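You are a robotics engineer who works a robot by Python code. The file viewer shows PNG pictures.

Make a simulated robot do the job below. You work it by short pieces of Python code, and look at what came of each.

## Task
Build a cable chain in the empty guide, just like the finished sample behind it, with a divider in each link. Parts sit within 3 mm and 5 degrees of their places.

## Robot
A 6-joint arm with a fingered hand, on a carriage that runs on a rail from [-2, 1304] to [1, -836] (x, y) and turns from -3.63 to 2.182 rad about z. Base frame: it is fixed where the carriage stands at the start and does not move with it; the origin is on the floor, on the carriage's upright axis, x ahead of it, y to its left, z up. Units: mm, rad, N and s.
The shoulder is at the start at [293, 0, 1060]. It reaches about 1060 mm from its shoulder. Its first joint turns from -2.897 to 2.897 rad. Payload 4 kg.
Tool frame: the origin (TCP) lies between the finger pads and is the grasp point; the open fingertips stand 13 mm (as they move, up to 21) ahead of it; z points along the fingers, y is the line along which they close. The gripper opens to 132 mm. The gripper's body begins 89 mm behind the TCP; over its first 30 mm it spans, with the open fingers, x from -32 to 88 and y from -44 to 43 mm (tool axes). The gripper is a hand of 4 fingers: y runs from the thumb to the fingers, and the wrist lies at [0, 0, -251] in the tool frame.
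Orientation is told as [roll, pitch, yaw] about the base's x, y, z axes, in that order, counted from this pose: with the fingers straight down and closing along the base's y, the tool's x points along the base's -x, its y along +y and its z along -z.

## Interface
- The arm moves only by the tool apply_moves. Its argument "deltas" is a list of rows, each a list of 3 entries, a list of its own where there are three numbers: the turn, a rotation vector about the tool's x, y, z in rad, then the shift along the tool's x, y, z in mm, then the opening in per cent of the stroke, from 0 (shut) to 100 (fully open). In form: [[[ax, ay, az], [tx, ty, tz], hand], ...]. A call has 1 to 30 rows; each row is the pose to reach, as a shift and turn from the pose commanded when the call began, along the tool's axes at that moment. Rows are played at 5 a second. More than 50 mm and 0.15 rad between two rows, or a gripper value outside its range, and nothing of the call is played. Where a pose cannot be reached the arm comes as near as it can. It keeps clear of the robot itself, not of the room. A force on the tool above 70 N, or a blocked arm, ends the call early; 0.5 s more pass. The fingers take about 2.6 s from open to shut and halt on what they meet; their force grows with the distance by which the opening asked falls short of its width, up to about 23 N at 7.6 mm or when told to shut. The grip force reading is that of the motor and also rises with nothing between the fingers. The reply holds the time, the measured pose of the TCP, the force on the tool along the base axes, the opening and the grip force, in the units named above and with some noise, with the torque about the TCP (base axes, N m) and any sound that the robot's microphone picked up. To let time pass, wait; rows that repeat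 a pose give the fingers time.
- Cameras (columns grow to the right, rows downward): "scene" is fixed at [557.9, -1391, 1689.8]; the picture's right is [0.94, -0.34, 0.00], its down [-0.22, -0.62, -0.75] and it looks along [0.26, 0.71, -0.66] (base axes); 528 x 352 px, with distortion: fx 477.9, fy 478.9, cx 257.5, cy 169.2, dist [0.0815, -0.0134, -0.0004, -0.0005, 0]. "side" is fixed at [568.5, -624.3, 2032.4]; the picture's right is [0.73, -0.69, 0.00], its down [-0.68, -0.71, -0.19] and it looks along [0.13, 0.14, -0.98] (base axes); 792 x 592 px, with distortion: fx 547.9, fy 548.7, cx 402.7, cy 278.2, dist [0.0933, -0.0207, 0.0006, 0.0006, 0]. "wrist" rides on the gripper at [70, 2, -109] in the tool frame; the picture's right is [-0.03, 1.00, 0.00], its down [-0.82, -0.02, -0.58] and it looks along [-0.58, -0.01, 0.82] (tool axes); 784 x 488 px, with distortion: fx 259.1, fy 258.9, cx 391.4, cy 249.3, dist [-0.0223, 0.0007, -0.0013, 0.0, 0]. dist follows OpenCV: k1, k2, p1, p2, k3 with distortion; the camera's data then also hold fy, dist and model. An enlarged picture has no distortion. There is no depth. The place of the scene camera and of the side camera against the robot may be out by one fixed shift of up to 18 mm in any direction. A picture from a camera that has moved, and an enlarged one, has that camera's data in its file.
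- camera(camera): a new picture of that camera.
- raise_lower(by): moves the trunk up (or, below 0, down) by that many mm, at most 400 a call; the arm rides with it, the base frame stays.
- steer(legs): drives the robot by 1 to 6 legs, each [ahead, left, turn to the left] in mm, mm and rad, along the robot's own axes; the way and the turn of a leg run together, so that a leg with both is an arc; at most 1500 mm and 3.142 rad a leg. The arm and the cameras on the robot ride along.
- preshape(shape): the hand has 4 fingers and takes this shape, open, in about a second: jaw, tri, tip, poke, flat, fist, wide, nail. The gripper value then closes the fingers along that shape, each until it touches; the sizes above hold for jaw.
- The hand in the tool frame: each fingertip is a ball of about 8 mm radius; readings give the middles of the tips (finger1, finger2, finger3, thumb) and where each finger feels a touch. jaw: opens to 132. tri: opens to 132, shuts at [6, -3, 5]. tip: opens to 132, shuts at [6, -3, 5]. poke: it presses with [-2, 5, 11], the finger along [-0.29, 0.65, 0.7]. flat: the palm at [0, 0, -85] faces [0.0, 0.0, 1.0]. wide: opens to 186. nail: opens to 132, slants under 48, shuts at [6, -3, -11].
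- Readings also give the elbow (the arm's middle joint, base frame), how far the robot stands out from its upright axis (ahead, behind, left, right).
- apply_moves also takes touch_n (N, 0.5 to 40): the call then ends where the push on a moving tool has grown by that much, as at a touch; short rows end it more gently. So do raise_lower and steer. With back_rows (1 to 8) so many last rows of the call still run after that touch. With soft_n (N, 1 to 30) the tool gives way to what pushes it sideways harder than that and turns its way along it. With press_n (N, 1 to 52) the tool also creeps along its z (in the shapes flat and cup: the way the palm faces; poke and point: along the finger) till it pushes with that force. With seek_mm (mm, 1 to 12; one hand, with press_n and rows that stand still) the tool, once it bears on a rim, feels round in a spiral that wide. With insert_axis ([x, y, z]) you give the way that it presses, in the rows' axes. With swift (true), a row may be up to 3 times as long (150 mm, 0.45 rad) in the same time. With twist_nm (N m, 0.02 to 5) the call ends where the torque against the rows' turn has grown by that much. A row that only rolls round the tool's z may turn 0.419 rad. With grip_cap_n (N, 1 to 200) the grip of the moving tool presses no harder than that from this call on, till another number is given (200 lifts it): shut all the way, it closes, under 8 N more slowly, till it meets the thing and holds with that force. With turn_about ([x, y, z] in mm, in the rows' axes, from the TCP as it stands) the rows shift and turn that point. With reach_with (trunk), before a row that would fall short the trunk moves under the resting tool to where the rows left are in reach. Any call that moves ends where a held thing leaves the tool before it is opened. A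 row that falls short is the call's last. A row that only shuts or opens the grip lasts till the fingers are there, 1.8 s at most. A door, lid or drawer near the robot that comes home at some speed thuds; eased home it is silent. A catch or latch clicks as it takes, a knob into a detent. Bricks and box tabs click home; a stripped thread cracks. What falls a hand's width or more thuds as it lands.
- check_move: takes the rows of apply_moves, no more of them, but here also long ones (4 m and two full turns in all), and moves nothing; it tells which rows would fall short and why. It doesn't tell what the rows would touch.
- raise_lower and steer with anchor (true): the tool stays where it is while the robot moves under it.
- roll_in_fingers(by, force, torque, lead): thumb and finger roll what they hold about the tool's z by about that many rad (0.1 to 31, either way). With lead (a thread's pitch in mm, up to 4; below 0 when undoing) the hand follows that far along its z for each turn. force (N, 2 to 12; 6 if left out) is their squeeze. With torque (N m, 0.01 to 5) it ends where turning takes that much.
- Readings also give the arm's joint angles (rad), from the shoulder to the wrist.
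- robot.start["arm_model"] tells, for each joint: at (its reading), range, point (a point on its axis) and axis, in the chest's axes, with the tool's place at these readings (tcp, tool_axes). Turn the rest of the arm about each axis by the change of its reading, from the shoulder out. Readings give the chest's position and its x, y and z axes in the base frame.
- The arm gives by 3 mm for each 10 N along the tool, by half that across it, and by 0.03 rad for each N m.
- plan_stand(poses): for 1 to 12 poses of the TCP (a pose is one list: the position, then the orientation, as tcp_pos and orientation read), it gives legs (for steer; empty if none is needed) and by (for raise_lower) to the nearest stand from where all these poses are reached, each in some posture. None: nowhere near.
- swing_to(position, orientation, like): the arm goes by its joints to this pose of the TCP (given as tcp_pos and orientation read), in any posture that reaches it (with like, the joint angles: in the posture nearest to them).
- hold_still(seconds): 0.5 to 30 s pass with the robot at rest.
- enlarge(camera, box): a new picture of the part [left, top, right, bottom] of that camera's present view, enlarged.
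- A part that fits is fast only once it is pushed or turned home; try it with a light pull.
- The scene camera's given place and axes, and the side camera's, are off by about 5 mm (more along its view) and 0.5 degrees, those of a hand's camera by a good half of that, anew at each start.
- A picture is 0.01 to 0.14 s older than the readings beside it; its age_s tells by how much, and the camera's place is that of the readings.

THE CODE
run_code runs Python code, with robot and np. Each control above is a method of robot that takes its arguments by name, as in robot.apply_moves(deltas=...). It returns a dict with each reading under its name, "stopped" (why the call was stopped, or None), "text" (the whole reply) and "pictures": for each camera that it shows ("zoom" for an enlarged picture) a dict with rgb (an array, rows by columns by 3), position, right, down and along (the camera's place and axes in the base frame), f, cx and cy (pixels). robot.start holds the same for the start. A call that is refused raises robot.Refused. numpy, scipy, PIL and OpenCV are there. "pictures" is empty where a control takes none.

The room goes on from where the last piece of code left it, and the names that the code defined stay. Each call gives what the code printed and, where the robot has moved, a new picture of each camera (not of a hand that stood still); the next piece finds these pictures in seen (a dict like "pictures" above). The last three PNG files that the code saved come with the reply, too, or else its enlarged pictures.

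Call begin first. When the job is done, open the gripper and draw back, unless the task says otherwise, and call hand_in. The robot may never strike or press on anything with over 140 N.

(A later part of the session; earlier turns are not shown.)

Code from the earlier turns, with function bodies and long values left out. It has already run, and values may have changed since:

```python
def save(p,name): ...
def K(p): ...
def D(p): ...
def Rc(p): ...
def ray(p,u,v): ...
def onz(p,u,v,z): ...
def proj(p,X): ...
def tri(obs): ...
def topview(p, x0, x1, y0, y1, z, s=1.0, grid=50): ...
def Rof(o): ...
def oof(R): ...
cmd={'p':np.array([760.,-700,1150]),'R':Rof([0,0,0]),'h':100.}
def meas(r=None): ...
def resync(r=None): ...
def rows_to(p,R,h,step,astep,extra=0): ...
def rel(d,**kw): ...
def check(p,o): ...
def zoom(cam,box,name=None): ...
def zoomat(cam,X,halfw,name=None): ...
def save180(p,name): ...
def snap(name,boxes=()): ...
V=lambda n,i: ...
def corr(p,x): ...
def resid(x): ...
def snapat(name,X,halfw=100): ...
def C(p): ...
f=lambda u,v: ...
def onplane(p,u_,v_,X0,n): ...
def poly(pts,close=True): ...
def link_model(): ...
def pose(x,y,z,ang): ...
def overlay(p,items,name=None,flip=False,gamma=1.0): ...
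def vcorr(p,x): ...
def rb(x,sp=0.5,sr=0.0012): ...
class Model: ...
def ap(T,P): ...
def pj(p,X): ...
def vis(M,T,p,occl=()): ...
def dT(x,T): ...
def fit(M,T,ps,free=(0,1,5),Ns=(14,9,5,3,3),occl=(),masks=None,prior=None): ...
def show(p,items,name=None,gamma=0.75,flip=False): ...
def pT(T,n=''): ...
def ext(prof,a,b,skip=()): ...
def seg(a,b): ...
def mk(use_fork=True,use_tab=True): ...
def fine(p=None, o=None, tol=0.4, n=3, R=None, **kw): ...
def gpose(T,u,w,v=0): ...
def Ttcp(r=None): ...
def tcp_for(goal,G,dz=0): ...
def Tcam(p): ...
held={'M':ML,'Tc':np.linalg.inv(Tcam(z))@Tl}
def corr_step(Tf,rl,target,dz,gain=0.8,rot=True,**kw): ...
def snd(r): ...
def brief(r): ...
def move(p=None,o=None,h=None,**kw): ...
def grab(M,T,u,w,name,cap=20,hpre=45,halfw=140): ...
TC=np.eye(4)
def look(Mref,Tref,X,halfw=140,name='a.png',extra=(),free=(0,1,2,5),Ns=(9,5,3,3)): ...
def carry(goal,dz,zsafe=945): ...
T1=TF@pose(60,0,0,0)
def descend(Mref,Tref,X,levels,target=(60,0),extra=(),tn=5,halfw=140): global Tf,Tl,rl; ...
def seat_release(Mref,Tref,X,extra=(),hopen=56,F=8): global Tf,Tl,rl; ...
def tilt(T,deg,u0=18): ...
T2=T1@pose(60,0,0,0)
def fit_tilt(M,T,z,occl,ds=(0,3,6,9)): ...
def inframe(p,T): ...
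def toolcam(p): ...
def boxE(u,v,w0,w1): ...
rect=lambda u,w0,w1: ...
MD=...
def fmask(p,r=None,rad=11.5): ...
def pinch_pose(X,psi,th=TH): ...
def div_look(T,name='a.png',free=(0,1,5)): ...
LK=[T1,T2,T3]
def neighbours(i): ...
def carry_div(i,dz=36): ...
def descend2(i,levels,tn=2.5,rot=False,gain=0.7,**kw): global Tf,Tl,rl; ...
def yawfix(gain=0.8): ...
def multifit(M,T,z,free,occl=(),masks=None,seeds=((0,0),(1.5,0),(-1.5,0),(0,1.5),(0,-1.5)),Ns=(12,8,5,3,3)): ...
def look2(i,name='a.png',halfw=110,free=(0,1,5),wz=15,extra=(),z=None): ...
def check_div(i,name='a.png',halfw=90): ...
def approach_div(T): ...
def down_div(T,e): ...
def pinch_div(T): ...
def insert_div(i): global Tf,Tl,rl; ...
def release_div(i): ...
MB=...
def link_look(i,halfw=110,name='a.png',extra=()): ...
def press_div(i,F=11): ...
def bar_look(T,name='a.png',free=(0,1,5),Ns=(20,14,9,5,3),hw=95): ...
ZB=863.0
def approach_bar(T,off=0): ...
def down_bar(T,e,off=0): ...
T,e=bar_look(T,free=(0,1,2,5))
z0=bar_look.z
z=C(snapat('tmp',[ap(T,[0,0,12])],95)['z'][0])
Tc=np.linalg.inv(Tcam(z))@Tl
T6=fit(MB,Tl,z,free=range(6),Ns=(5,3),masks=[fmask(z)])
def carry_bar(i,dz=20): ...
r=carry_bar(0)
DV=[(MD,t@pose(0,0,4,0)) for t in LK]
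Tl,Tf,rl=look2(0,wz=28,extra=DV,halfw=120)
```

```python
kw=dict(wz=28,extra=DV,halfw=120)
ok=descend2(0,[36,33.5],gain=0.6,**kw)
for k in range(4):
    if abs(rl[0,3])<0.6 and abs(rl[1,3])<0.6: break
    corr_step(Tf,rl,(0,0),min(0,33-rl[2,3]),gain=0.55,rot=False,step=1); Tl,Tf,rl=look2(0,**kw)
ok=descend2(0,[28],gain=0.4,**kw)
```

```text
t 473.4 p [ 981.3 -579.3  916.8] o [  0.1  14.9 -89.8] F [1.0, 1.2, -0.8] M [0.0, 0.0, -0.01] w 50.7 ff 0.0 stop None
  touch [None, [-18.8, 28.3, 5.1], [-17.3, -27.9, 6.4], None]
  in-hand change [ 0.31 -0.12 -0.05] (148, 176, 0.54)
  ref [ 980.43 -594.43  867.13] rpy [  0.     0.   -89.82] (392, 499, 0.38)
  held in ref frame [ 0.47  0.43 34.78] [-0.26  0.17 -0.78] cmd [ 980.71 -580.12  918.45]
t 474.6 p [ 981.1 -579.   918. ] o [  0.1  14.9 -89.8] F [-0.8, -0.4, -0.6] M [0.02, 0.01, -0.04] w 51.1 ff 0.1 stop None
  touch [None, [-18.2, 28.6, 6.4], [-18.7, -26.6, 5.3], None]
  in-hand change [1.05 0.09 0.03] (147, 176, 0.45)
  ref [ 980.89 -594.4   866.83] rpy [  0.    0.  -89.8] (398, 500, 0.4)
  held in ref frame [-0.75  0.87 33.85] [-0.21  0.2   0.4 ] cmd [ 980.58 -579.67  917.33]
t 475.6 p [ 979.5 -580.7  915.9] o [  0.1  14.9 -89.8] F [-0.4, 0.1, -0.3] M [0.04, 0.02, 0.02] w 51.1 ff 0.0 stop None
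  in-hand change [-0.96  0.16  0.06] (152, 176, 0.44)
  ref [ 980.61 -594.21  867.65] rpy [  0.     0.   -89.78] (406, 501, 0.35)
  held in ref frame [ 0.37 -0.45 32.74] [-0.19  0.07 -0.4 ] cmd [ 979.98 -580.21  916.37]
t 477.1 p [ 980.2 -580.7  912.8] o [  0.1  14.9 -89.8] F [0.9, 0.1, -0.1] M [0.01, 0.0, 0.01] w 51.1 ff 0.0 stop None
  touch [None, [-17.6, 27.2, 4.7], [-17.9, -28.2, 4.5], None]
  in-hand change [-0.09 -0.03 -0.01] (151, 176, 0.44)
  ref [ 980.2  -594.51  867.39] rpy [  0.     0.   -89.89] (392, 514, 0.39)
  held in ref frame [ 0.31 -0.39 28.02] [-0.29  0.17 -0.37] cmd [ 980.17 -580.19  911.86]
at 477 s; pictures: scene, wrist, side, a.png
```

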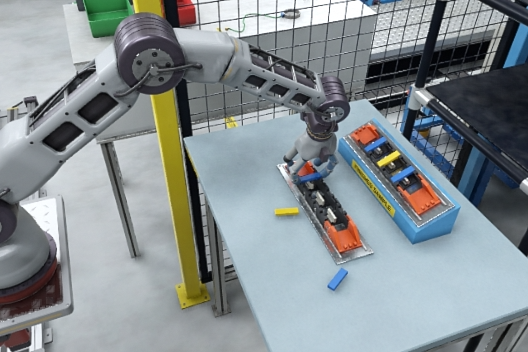

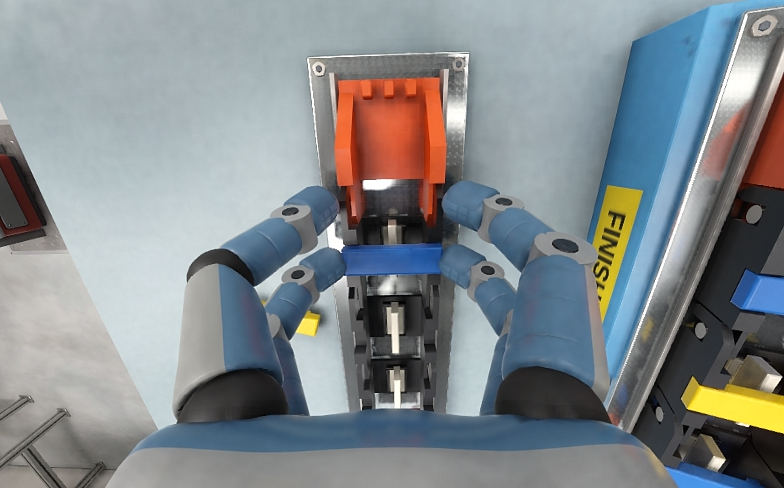

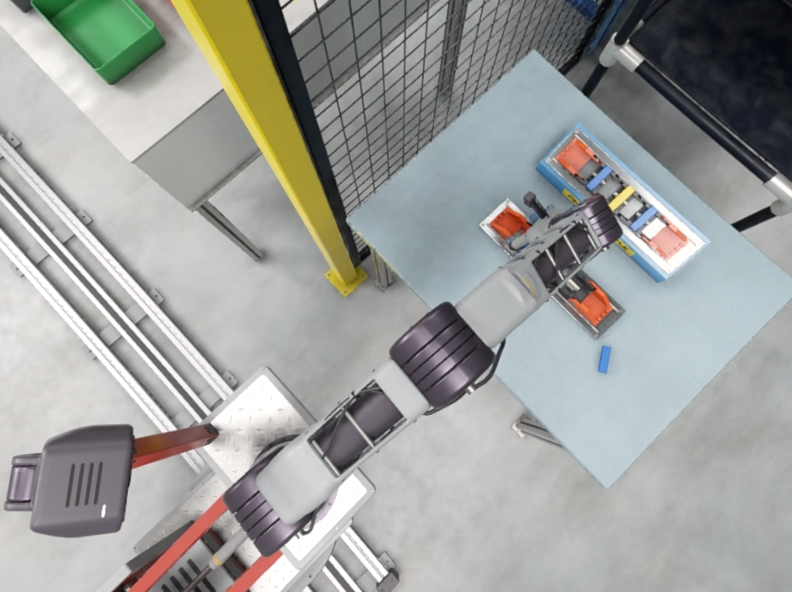

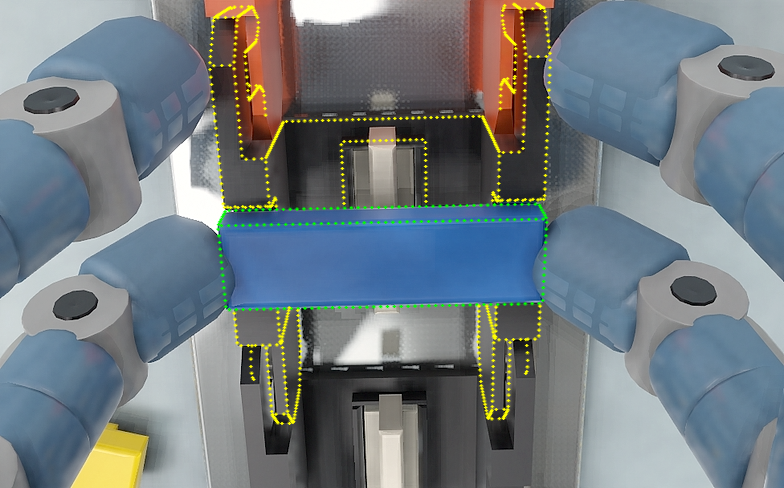

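```python
ok=descend2(0,[21],gain=0.4,tn=3,**kw)
```

```text
t 478.9 p [ 982.2 -579.6  905.4] o [  0.1  14.8 -89.8] F [-1.2, -0.1, 1.2] M [-0.03, -0.01, -0.02] w 50.9 ff 0.1 stop None
  touch [None, [-17.8, 28.4, 4.2], [-18.1, -28.1, 4.6], None]
  in-hand change [0.27 0.13 0.05] (135, 176, 0.69)
  ref [ 982.19 -593.7   868.02] rpy [  0.     0.   -89.51] (408, 514, 0.38)
  held in ref frame [ 0.09  0.17 22.07] [-0.19  0.07 -0.12] cmd [ 980.7  -579.97  904.96]
at 479 s; pictures: scene, wrist, side, a.png
```

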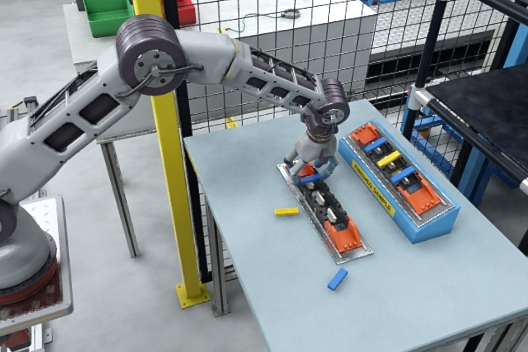

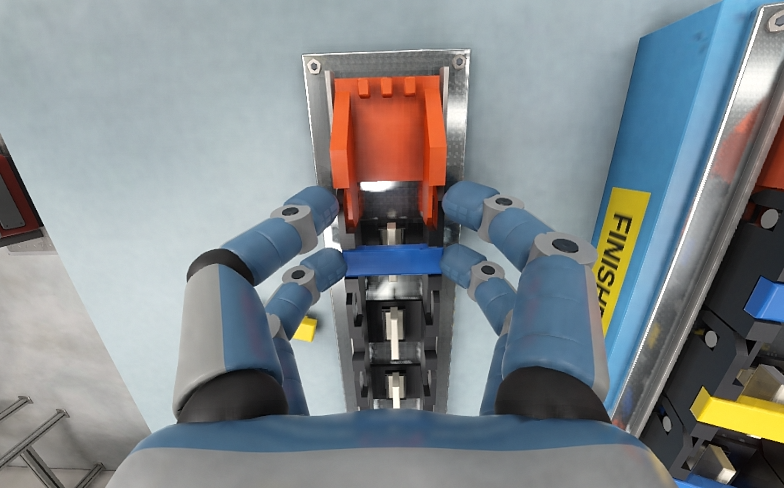

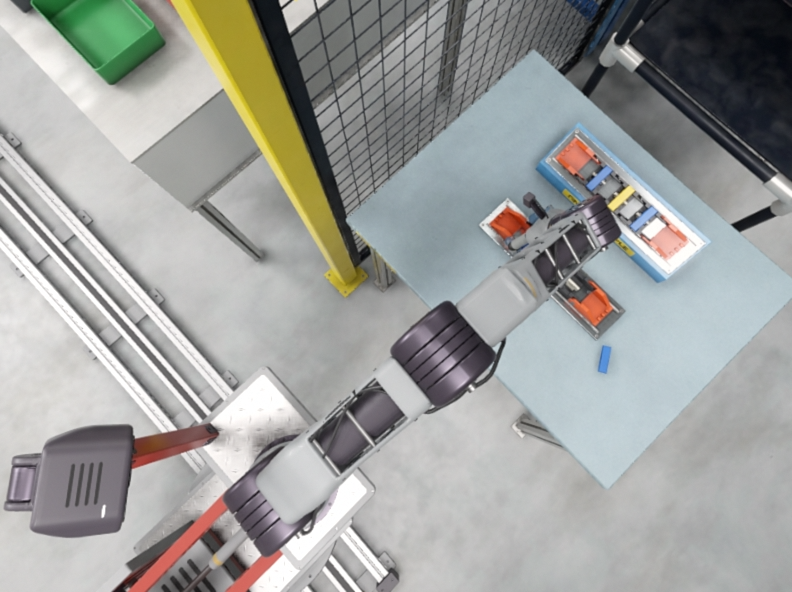

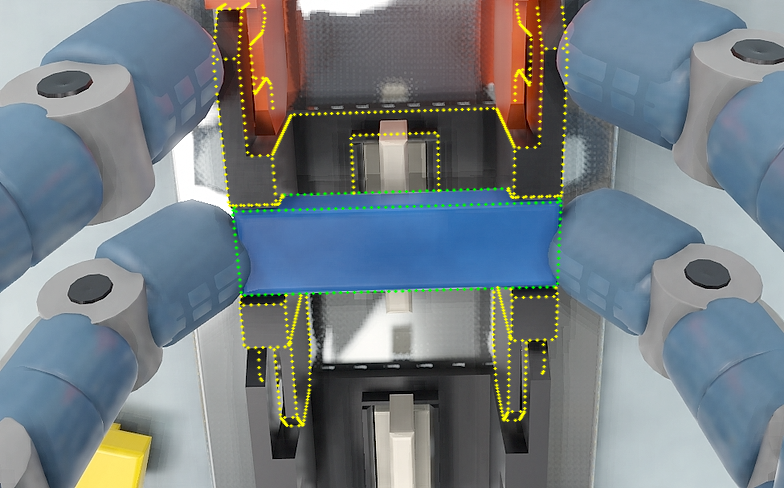

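```python
def release_bar():
    r=rel([0,0,0],h=49,extra=2); print(r.get('touch')); rel([0,0,10],step=2.5,quiet=True); rel([0,0,25],step=8,extra=1,quiet=True)
release_bar()
z=C(snapat('tmp',[ap(T1,[0,0,28])],90)['z'][0]); save(z,'b.png')
TY=pose(893.2,-655.4,ZB,-106)
move([900,-640,950],[0,0,-40],h=24,quiet=True); move([893.2,-655.4,905],[0,0,-16],step=12,extra=2)
z=C(snapat('tmp',[ap(TY,[0,0,5])],95)['z'][0]); TY=fit(MB,TY,z,Ns=(20,14,9,5,3),masks=[fmask(z)]); pT(TY); show(z,[(MB,TY)],'a.png',gamma=1)
Tt=Tcam(z)@np.linalg.inv(TC); e=TY[:3,3]-Tt[:3,3]; print(e)
```

```text
t 480.6 p [ 982.3 -579.4  904.9] o [  0.1  14.9 -89.8] F [-0.3, -0.7, -0.7] M [0.01, -0.01, 0.01] w 63.3 ff 0.2 stop None
None
t 486.4 p [ 892.5 -655.3  905.3] o [  0.    0.1 -16.1] F [0.4, -0.3, 0.7] M [-0.01, -0.02, 0.0] w 32.7 ff 0.1 stop None
 [ 893.57 -655.28  863.  ] rpy [   0.      0.   -105.49] (147, 147, 0.43)
[  0.61  -0.02 -42.67]
at 486 s; pictures: scene, wrist, side, b.png, a.png
```

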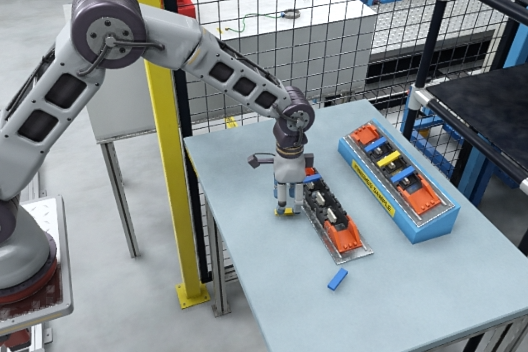

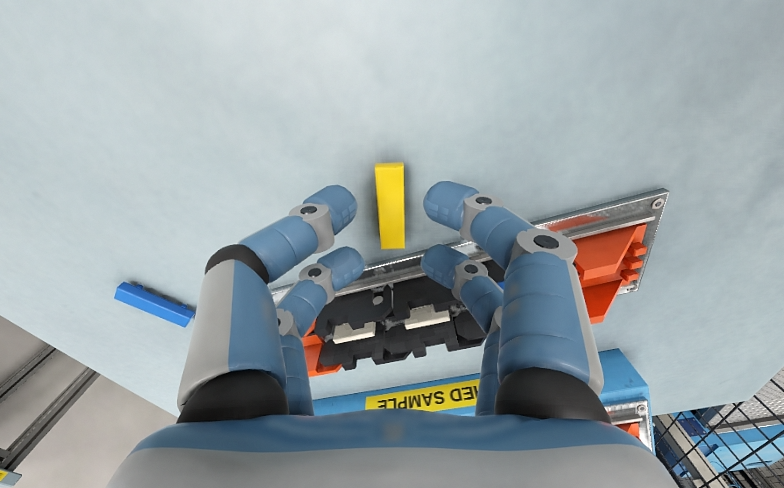

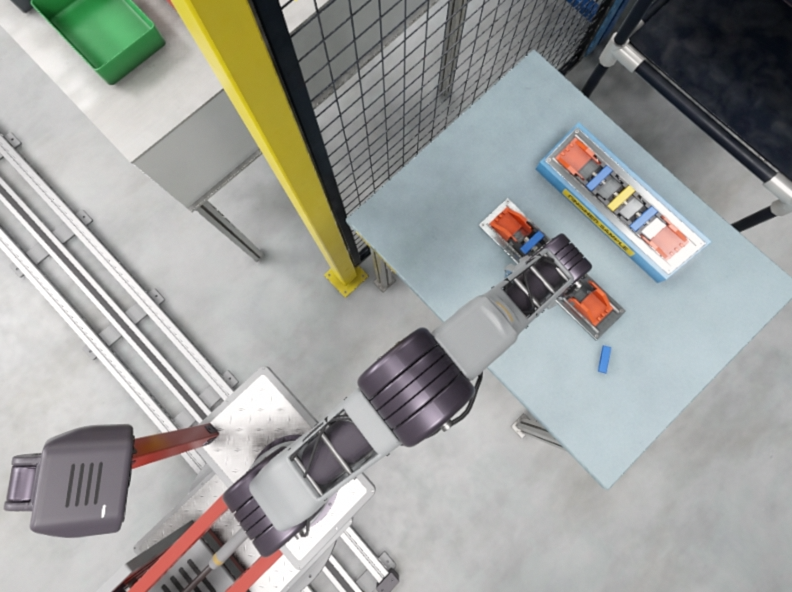

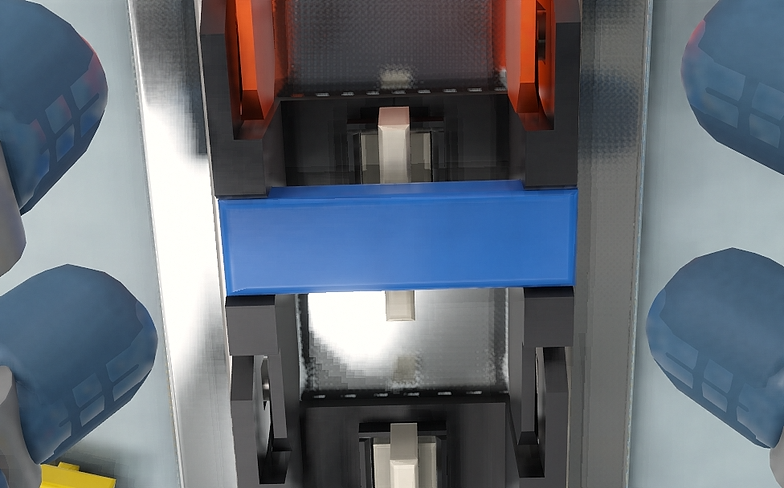

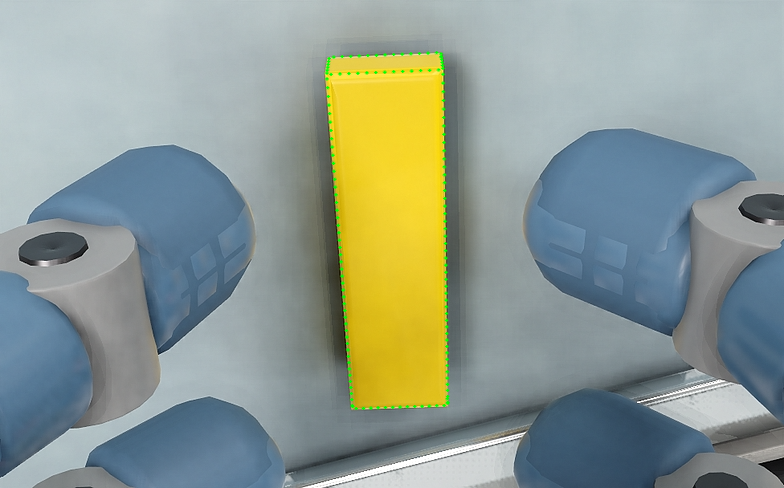

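```python
rel([e[0]-1,e[1],-22],step=4,quiet=True); r=rel([0,0,-14],step=1,touch_n=2)
r=move(h=9,extra=3,grip_cap_n=10); print(r.get('touch'))
r=rel([0,0,5],step=1.5,extra=1); print(r.get('touch'))
r=rel([-35,0,0],step=5,extra=1); r=rel([0,0,-8],step=1,touch_n=2)
move(h=24,extra=1); rel([0,0,10],step=3,quiet=True); rel([0,0,25],step=8,quiet=True)
TY=pose(857.6,-655.3,ZB,-105.8)
T,e=approach_bar(TY)
```

```text
STOP: stopped in row 11: the force on the tool changed by as much as was asked; the commanded pose now lies on the row's line, as far along as the tool got
t 490.8 p [ 891.2 -655.4  874.2] o [  0.    0.1 -16.2] F [0.2, -0.2, 1.6] M [0.01, -0.01, 0.04] w 32.7 ff 0.0 stop stopped in row 11: the force on the tool changed by as much as was asked; the commanded pose now lies on the row's line, as far along as the tool got
t 492.3 p [ 890.8 -656.   873.9] o [  0.    0.1 -16.2] F [-1.2, -0.1, -0.1] M [-0.02, 0.0, 0.03] w 15.7 ff 10.0 stop None
[[18.2, 8.1, 4.2], [-17.5, 7.4, 3.2], [-17.8, -8.7, 3.6], [18.1, -7.8, 4.1]]
t 493.4 p [ 890.  -656.4  878.2] o [  0.    0.1 -16.2] F [0.6, -0.3, -0.2] M [-0.01, 0.05, 0.03] w 15.7 ff 9.5 stop None
[[18.1, 7.7, 3.8], [-17.8, 8.6, 4.7], [-18.6, -8.2, 3.9], [17.6, -8.8, 4.8]]
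t 495.2 p [ 857.2 -656.8  879.9] o [  0.   -0.1 -16.2] F [0.3, -0.6, -0.7] M [0.02, -0.01, 0.0] w 15.7 ff 10.3 stop None
STOP: stopped in row 8: the force on the tool changed by as much as was asked; the commanded pose now lies on the row's line, as far along as the tool got
t 497.2 p [ 855.1 -655.5  874. ] o [  0.    0.1 -16.2] F [-0.3, 0.2, 0.4] M [0.05, -0.03, 0.0] w 15.6 ff 10.4 stop stopped in row 8: the force on the tool changed by as much as was asked; the commanded pose now lies on the row's line, as far along as the tool got
t 499.1 p [ 855.2 -655.7  874.5] o [  0.   -0.1 -16.2] F [-0.5, -0.3, 1.1] M [0.03, -0.03, -0.03] w 33.1 ff 0.0 stop None
t 507.7 p [ 863.2 -639.3  906.3] o [   0.1   15.  -105.7] F [-0.3, 0.0, -0.4] M [0.0, -0.02, 0.0] w 65.1 ff 0.0 stop None
 bar [ 856.82 -655.2   863.  ] rpy [   0.      0.   -105.01] (176, 176, 0.62)
  target-pinch in bar axes [  0.71  -0.9  -28.16] yaw err 0.7147034755112527
at 508 s; pictures: scene, wrist, side, a.png
```

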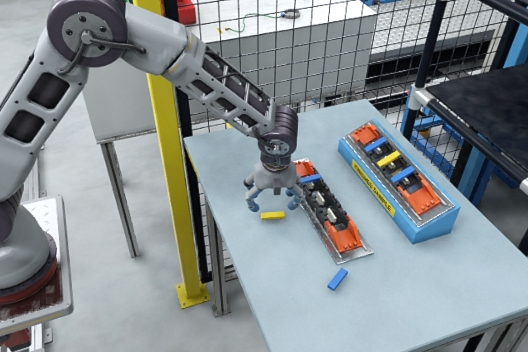

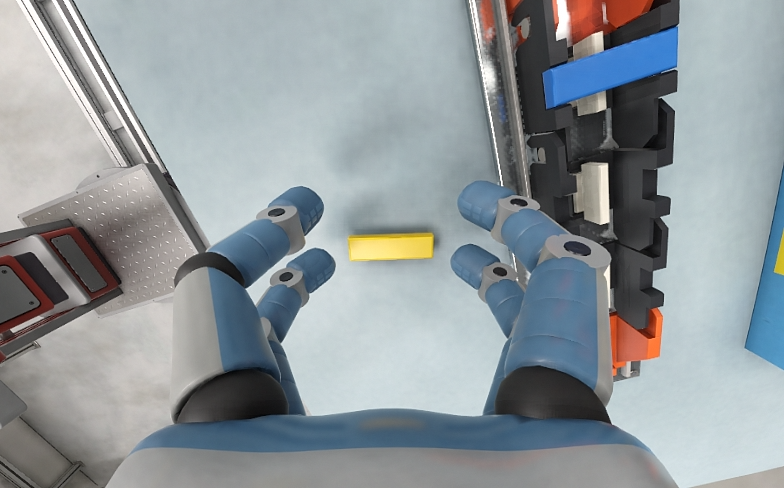

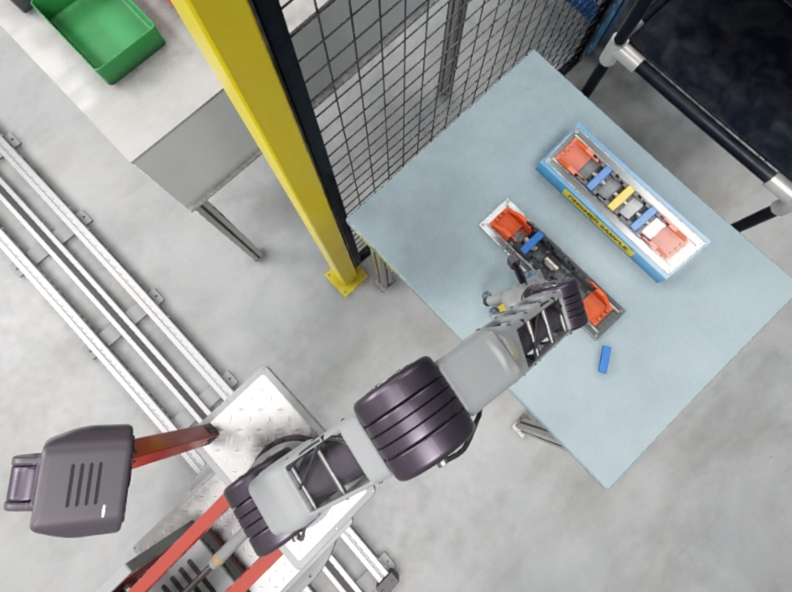

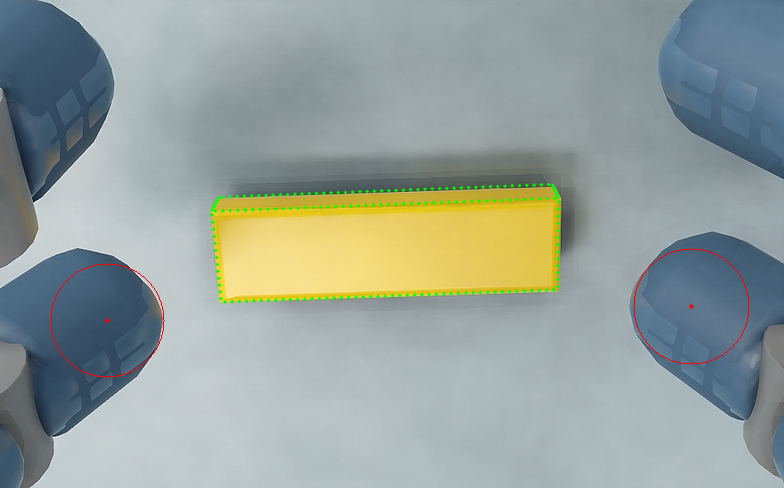

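```python
def pinch_bar(T):
    r=rel([0,0,-0.4],extra=2); print(r.get('touch'))
    T,e=bar_look(T,free=(0,1,2,5)); z0=bar_look.z; held['M']=MB; held['Tc']=np.linalg.inv(Tcam(z0))@T
    el=T[:3,:3].T@e; assert abs(el[0])<2 and abs(el[2])<2.5
    r=move(h=38,extra=3,grip_cap_n=12); print(r.get('touch'))
    r=rel([0,0,7],step=1.5,extra=2); print(r['fingertips'],r.get('touch'))
    z=C(snapat('tmp',[ap(T,[0,0,12])],95)['z'][0]); Tl=Tcam(z)@held['Tc']
    Tl=fit(MB,Tl,z,free=(0,1,5),Ns=(12,8,5,3),masks=[fmask(z)]); Tc=np.linalg.inv(Tcam(z))@Tl; print('shift',Tc[:3,3]-held['Tc'][:3,3],fit.q); held['Tc']=Tc
    show(z,[(MB,Tl)],'b.png',gamma=1)
    assert r.get('touch') and r['touch'][1] and r['touch'][2] and fit.q[2]<1.2
T,e=down_bar(T,e); pinch_bar(T)
r=carry_bar(1); print(r.get('touch'))
kw=dict(wz=28,extra=DV+[(MB,T1@pose(0,0,23,0))],halfw=120)
Tl,Tf,rl=look2(1,**kw)
```

```text
t 509.5 p [ 860.9 -639.8  893.1] o [   0.1   15.  -105.8] F [-0.3, 0.7, 0.6] M [-0.01, -0.03, 0.01] w 65.1 ff 0.1 stop None
 bar [ 856.96 -656.05  863.  ] rpy [   0.      0.   -105.18] (176, 176, 0.54)
  target-pinch in bar axes [ -0.24   0.88 -12.71] yaw err 0.5762116574717724
STOP: stopped in row 14: the force on the tool changed by as much as was asked; the commanded pose now lies on the row's line, as far along as the tool got
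t 512.9 p [ 861.3 -639.8  880.1] o [   0.1   14.8 -105.7] F [-0.1, -0.2, 1.1] M [-0.03, -0.04, -0.01] w 65.3 ff 0.0 stop stopped in row 14: the force on the tool changed by as much as was asked; the commanded pose now lies on the row's line, as far along as the tool got
[None, [-23.4, 41.4, 14.3], None, None]
 bar [ 857.6 -656.7  863. ] rpy [   0.      0.   -105.18] (176, 176, 0.96)
  target-pinch in bar axes [ 0.33 -0.06  0.01] yaw err 0.5306617963238124
t 513.6 p [ 861.2 -639.8  880.1] o [   0.1   15.  -105.7] F [0.2, -0.6, 0.5] M [-0.02, -0.04, -0.03] w 65.4 ff 0.0 stop None
[None, [-23.0, 42.4, 13.7], None, None]
 bar [ 857.55 -656.78  862.57] rpy [   0.      0.   -105.18] (176, 176, 0.4)
  target-pinch in bar axes [ 0.43  0.02 -0.4 ] yaw err 0.5324864417834093
t 515.5 p [ 862.9 -640.   880.8] o [   0.    14.8 -105.7] F [0.2, -0.9, 2.7] M [0.01, 0.06, 0.0] w 50.4 ff 0.2 stop None
[None, [-19.4, 29.3, 7.1], [-21.6, -31.1, 9.3], None]
t 517.4 p [ 860.5 -640.9  888.1] o [   0.1   15.  -105.7] F [-0.4, 0.1, 0.3] M [0.03, 0.0, 0.01] w 50.8 ff 0.1 stop None
[[18.1, 32.8, 5.3], [-17.9, 34.1, 4.9], [-18.1, -33.6, 5.1], [17.8, -33.8, 5.7]] [None, [-18.5, 27.8, 4.7], [-18.1, -27.6, 4.7], None]
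shift [ 0.16 -0.03 -0.01] (149, 176, 0.4)
t 523.1 p [ 981.3 -636.9  925.1] o [  0.   15.3 -90.4] F [-1.0, 0.2, 0.0] M [0.01, 0.02, 0.0] w 50.2 ff 0.0 stop None
[None, [-17.4, 28.2, 5.2], [-17.7, -28.3, 5.5], None]
  in-hand change [0.02 0.16 0.06] (146, 176, 0.6)
  ref [ 982.65 -654.42  866.48] rpy [  0.     0.   -89.79] (387, 456, 0.34)
  held in ref frame [-0.45 -0.38 41.22] [-0.11  0.27 -0.47] cmd [ 981.18 -637.53  926.11]
at 523 s; pictures: scene, wrist, side, b.png, a.png
```

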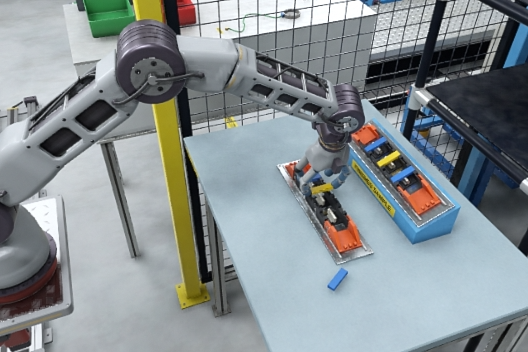

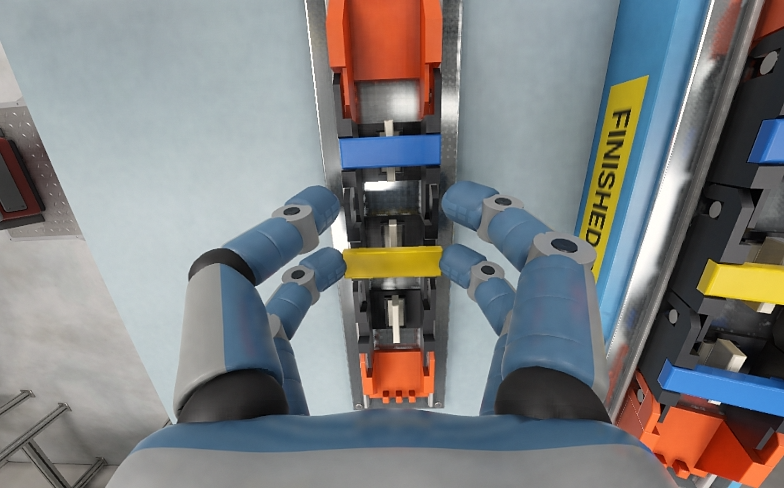

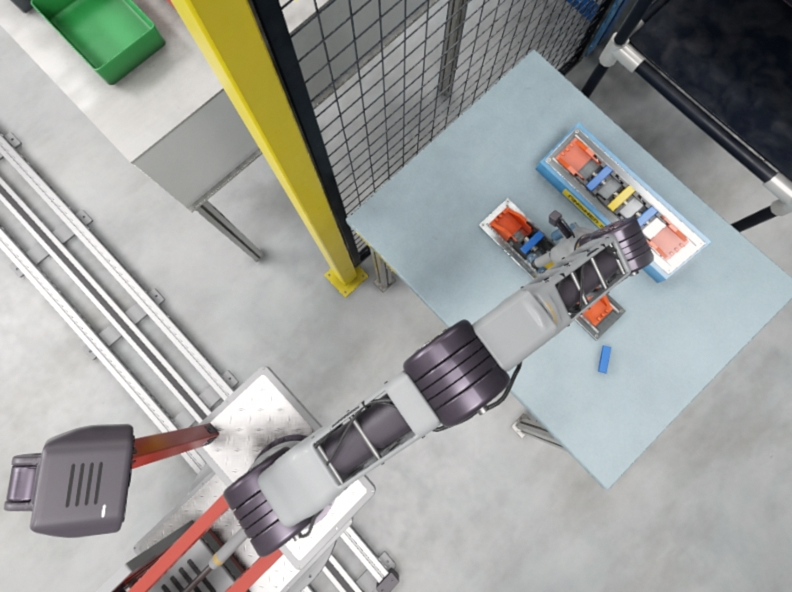

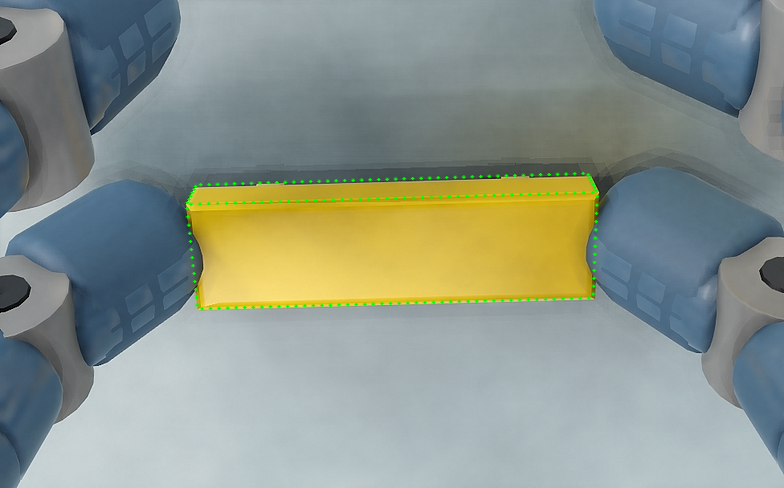

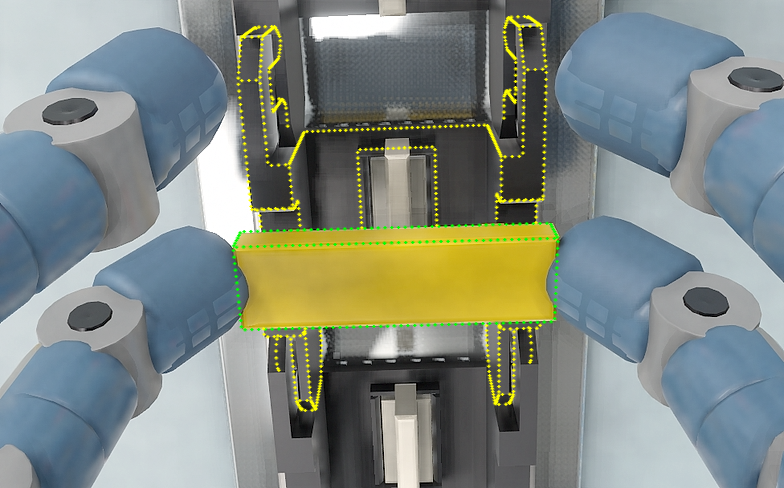

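```python
def insert_bar(i):
    global Tl,Tf,rl
    if not descend2(i,[36,33.5],gain=0.6,**kw): return False
    for k in range(4):
        if abs(rl[0,3])<0.6 and abs(rl[1,3])<0.7: break
        corr_step(Tf,rl,(0,0),min(0,33-rl[2,3]),gain=0.55,rot=False,step=1); Tl,Tf,rl=look2(i,**kw)
    if not descend2(i,[28],gain=0.4,**kw): return False
    return descend2(i,[21],gain=0.4,tn=3,**kw)
print(insert_bar(1))
```

```text
t 524.6 p [ 981.4 -637.5  921.4] o [  0.   15.3 -90.4] F [-0.6, -0.8, -0.2] M [-0.03, 0.01, 0.01] w 50.1 ff 0.0 stop None
  touch [None, [-17.7, 28.1, 4.5], [-17.9, -28.2, 4.6], None]
  in-hand change [ 0.03 -0.01 -0.  ] (147, 176, 0.55)
  ref [ 980.98 -654.97  868.31] rpy [  0.     0.   -89.78] (411, 499, 0.37)
  held in ref frame [ 0.22  0.5  37.72] [-0.16  0.26 -0.52] cmd [ 981.41 -637.74  920.99]
t 525.8 p [ 981.5 -638.4  915.3] o [  0.   15.3 -90.4] F [0.1, 0.4, -0.4] M [0.0, 0.0, 0.01] w 50.1 ff 0.0 stop None
  touch [None, [-18.1, 28.0, 4.8], [-18.0, -27.8, 5.2], None]
  in-hand change [-0.06  0.18  0.07] (145, 176, 0.52)
  ref [ 981.3  -655.74  867.22] rpy [  0.     0.   -89.71] (401, 509, 0.39)
  held in ref frame [ 0.24  0.47 32.79] [-0.13  0.27 -0.83] cmd [ 981.18 -637.76  916.48]
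t 527.2 p [ 979.8 -638.8  912.4] o [  0.   15.3 -90.4] F [0.2, 0.6, 0.4] M [0.02, -0.02, -0.01] w 50.1 ff 0.0 stop None
  touch [None, [-18.6, 28.0, 5.2], [-18.7, -28.0, 4.5], None]
  in-hand change [0.31 0.01 0.  ] (147, 176, 0.48)
  ref [ 983.02 -655.06  866.49] rpy [  0.     0.   -89.64] (393, 501, 0.39)
  held in ref frame [ 0.48 -0.74 27.41] [-0.02  0.29 -0.65] cmd [ 980.76 -637.9   911.83]
t 529.0 p [ 980.4 -637.   905.9] o [ -0.1  15.1 -90.4] F [-0.2, 0.3, -0.2] M [0.01, 0.0, 0.03] w 50.1 ff 0.1 stop None
  touch [None, [-18.0, 27.8, 4.7], [-17.9, -27.9, 4.9], None]
  in-hand change [-0.74  0.02  0.01] (136, 176, 0.62)
  ref [ 981.18 -653.8   865.14] rpy [  0.     0.   -89.95] (393, 507, 0.42)
  held in ref frame [ 0.22 -0.61 21.83] [-0.1   0.3  -0.19] cmd [ 980.92 -637.56  905.52]
True
at 529 s; pictures: scene, wrist, side, a.png
```

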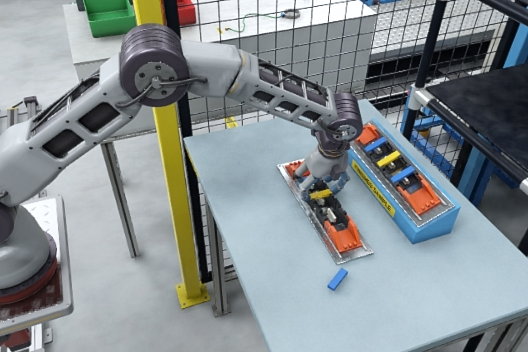

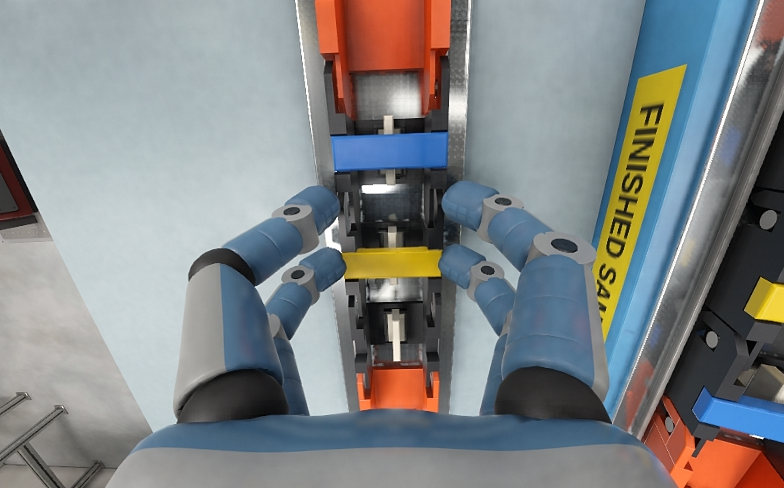

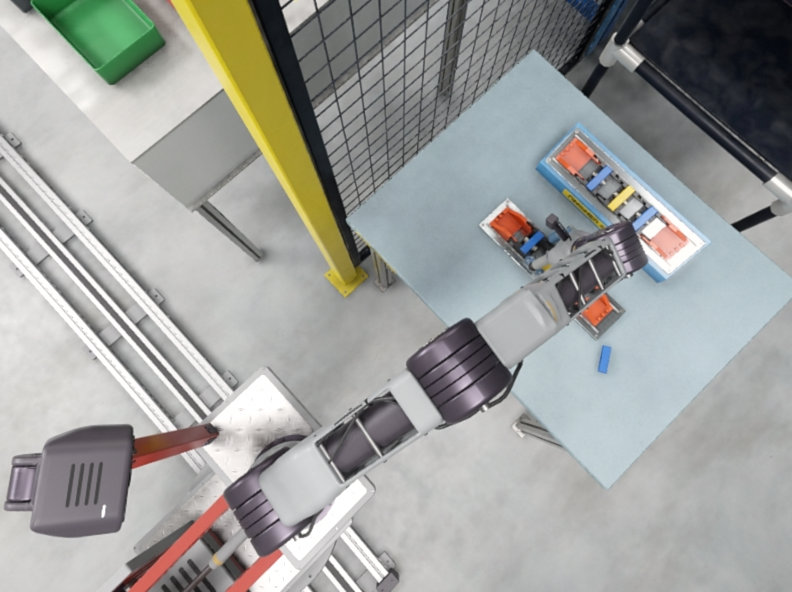

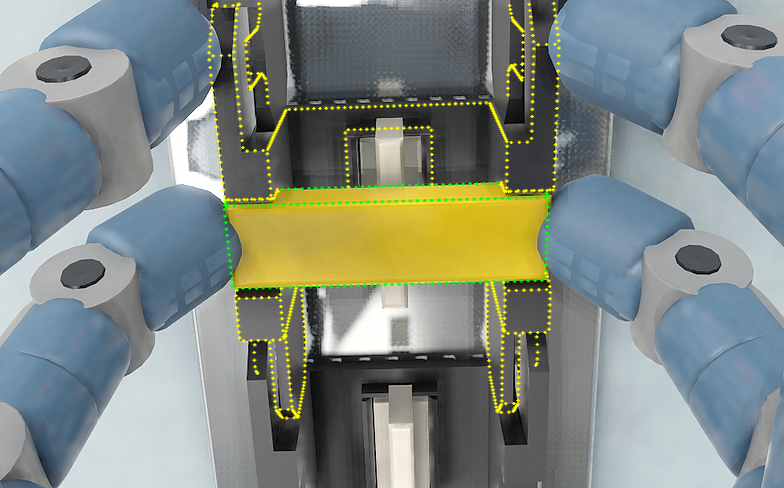

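```python
r=rel([0,0,-2],step=0.7,touch_n=2.5,extra=1); print(r.get('touch'))
release_bar()
z=C(snapat('tmp',[ap(T2,[0,0,28])],90)['z'][0]); save(z,'b.png')
g=C(V('Epre',-1)); cs=[onz(g,*a,ZB+8) for a in [(510,101),(485,118),(523,184),(546,171)]]; c=np.mean(cs,0); d=cs[2]+cs[3]-cs[1]-cs[0]; print(c,np.linalg.norm(d)/2,np.degrees(np.arctan2(d[1],d[0])))
TB2=pose(c[0],c[1],ZB,np.degrees(np.arctan2(d[1],d[0]))-90); TB2=fit(MB,TB2,g,Ns=(6,4,3)); pT(TB2)
print('far fingertip centre',ap(TB2,[0,41,7]))
T,e=approach_bar(TB2)
```

```text
STOP: stopped in row 3: the force on the tool changed by as much as was asked; the commanded pose now lies on the row's line, as far along as the tool got
t 530.2 p [ 980.5 -637.1  905.6] o [ -0.1  15.2 -90.4] F [-0.4, -0.9, 1.8] M [-0.03, -0.04, -0.01] w 50.5 ff 0.0 stop stopped in row 3: the force on the tool changed by as much as was asked; the commanded pose now lies on the row's line, as far along as the tool got
  SOUND: ['heard: snap']
[None, [-19.0, 28.3, 5.1], [-17.5, -28.0, 5.2], None]
t 531.9 p [ 980.9 -636.9  904.4] o [ -0.1  15.3 -90.4] F [0.3, -0.4, 0.0] M [0.02, 0.01, 0.02] w 63.6 ff 0.1 stop None
None
[ 917.75 -871.99  871.  ] 56.581930739827136 31.539897854372352
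 [ 918.23 -871.24  863.  ] rpy [  0.     0.   -58.14] (195, 195, 0.38)
far fingertip centre [ 953.05 -849.6   870.  ]
t 539.2 p [ 912.5 -856.8  908.2] o [ -0.1  14.3 -58. ] F [-0.2, 0.0, 0.0] M [0.01, -0.02, -0.02] w 64.7 ff 0.0 stop None
 bar [ 918.57 -870.56  863.  ] rpy [  0.     0.   -57.88] (176, 176, 0.52)
  target-pinch in bar axes [ -0.3   -2.15 -29.76] yaw err 0.03182721302898305
at 539 s; pictures: scene, wrist, side, b.png, a.png
```

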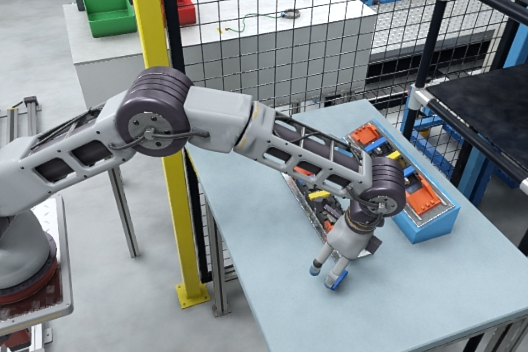

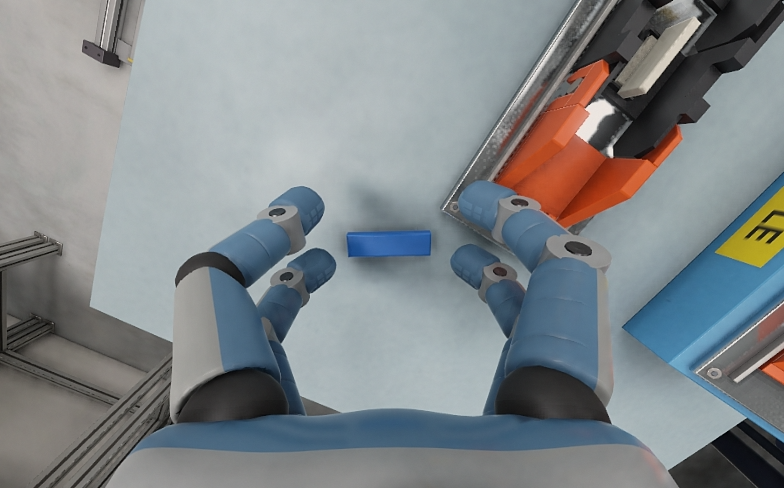

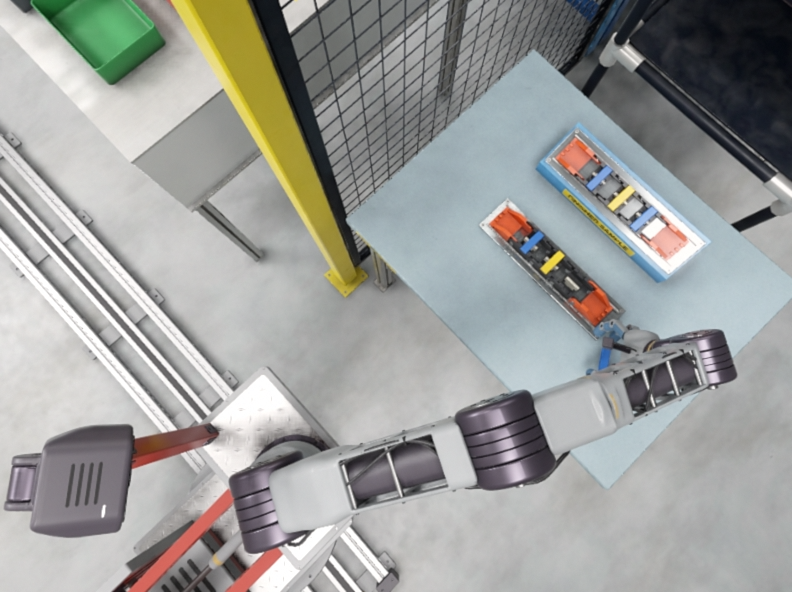

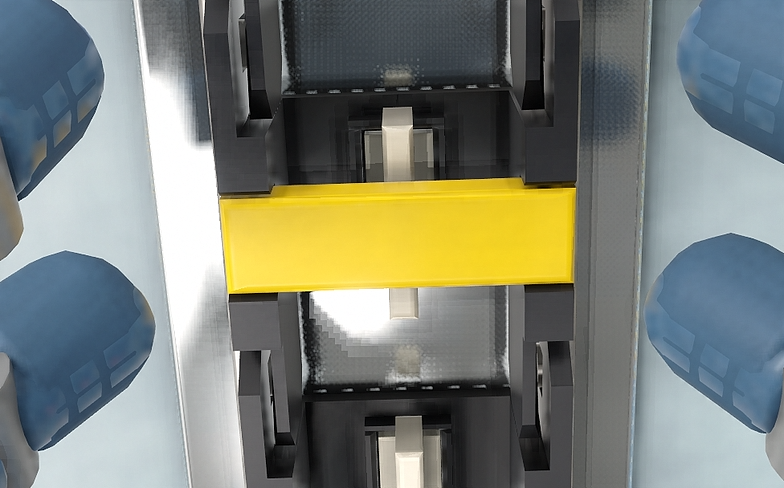

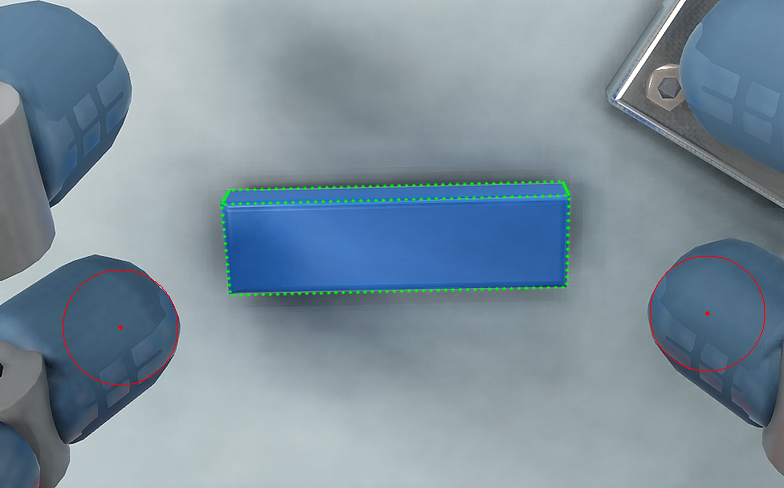

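```python
T,e=down_bar(T,e); pinch_bar(T)
r=carry_bar(2); print(r.get('touch'))
kw=dict(wz=28,extra=DV+[(MB,T2@pose(0,0,23,0))],halfw=120)
Tl,Tf,rl=look2(2,**kw)
```

```text
t 541.0 p [ 908.7 -860.5  890.1] o [ -0.2  14.3 -58. ] F [0.4, 0.8, 0.3] M [0.03, 0.01, 0.03] w 64.7 ff 0.0 stop None
 bar [ 917.98 -872.15  863.  ] rpy [  0.     0.   -57.81] (174, 176, 0.56)
  target-pinch in bar axes [ -1.73   1.   -11.52] yaw err 0.06653509688209358
t 541.9 p [ 909.6 -857.3  890. ] o [ -0.1  14.3 -58. ] F [0.2, 0.2, 0.3] M [0.01, -0.03, -0.02] w 64.7 ff 0.1 stop None
 bar [ 919.38 -871.45  863.  ] rpy [  0.     0.   -57.86] (176, 176, 0.64)
  target-pinch in bar axes [  0.28   0.07 -11.62] yaw err 0.025614435121229046
STOP: stopped in row 15: the force on the tool changed by as much as was asked; the commanded pose now lies on the row's line, as far along as the tool got
t 545.4 p [ 909.3 -858.1  879.5] o [ -0.1  14.3 -58. ] F [0.1, -0.4, 0.9] M [0.04, -0.03, -0.03] w 64.6 ff 0.0 stop stopped in row 15: the force on the tool changed by as much as was asked; the commanded pose now lies on the row's line, as far along as the tool got
[None, [-22.8, 42.5, 14.0], None, None]
 bar [ 918.56 -870.3   863.  ] rpy [  0.     0.   -57.88] (170, 176, 0.57)
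  target-pinch in bar axes [-0.14 -0.12 -1.19] yaw err 0.08017276421719412
t 546.5 p [ 909.4 -858.3  879.9] o [  0.   14.3 -57.9] F [-1.1, 0.2, 3.2] M [0.01, -0.1, -0.02] w 64.6 ff 0.0 stop None
[None, [-22.2, 42.1, 15.3], None, None]
 bar [ 918.23 -870.58  863.22] rpy [  0.     0.   -57.67] (175, 176, 0.67)
  target-pinch in bar axes [-0.9   0.31 -0.02] yaw err 0.23041665900102926
t 548.4 p [ 911.5 -857.3  880.9] o [ -0.1  14.6 -57.9] F [0.6, 0.7, 3.1] M [-0.07, -0.05, 0.01] w 50.4 ff 0.0 stop None
[None, [-20.5, 30.8, 10.2], [-21.4, -31.8, 9.3], None]
t 550.2 p [ 909.  -857.2  886.7] o [ -0.3  14.7 -58. ] F [0.3, 0.7, -0.6] M [-0.01, 0.0, 0.02] w 50.4 ff 0.0 stop None
[[17.8, 33.2, 5.6], [-18.2, 33.9, 4.9], [-18.4, -33.8, 4.5], [18.3, -33.0, 5.3]] [None, [-17.9, 28.5, 5.0], [-18.1, -28.0, 5.0], None]
shift [-0.19  0.39  0.15] (150, 176, 0.69)
t 556.6 p [ 982.2 -698.9  925.9] o [ -0.1  14.7 -89.8] F [-0.7, 0.1, 0.0] M [0.02, -0.04, 0.01] w 50.1 ff 0.0 stop None
[None, [-17.4, 28.1, 4.8], [-17.8, -27.7, 5.7], None]
  in-hand change [ 0.32 -0.   -0.  ] (151, 176, 0.54)
  ref [ 982.4  -713.3   865.86] rpy [  0.     0.   -89.93] (382, 440, 0.37)
  held in ref frame [ 0.01  0.79 42.34] [-0.06  0.33 -0.11] cmd [ 981.36 -698.57  925.83]
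at 557 s; pictures: scene, wrist, side, b.png, a.png
```

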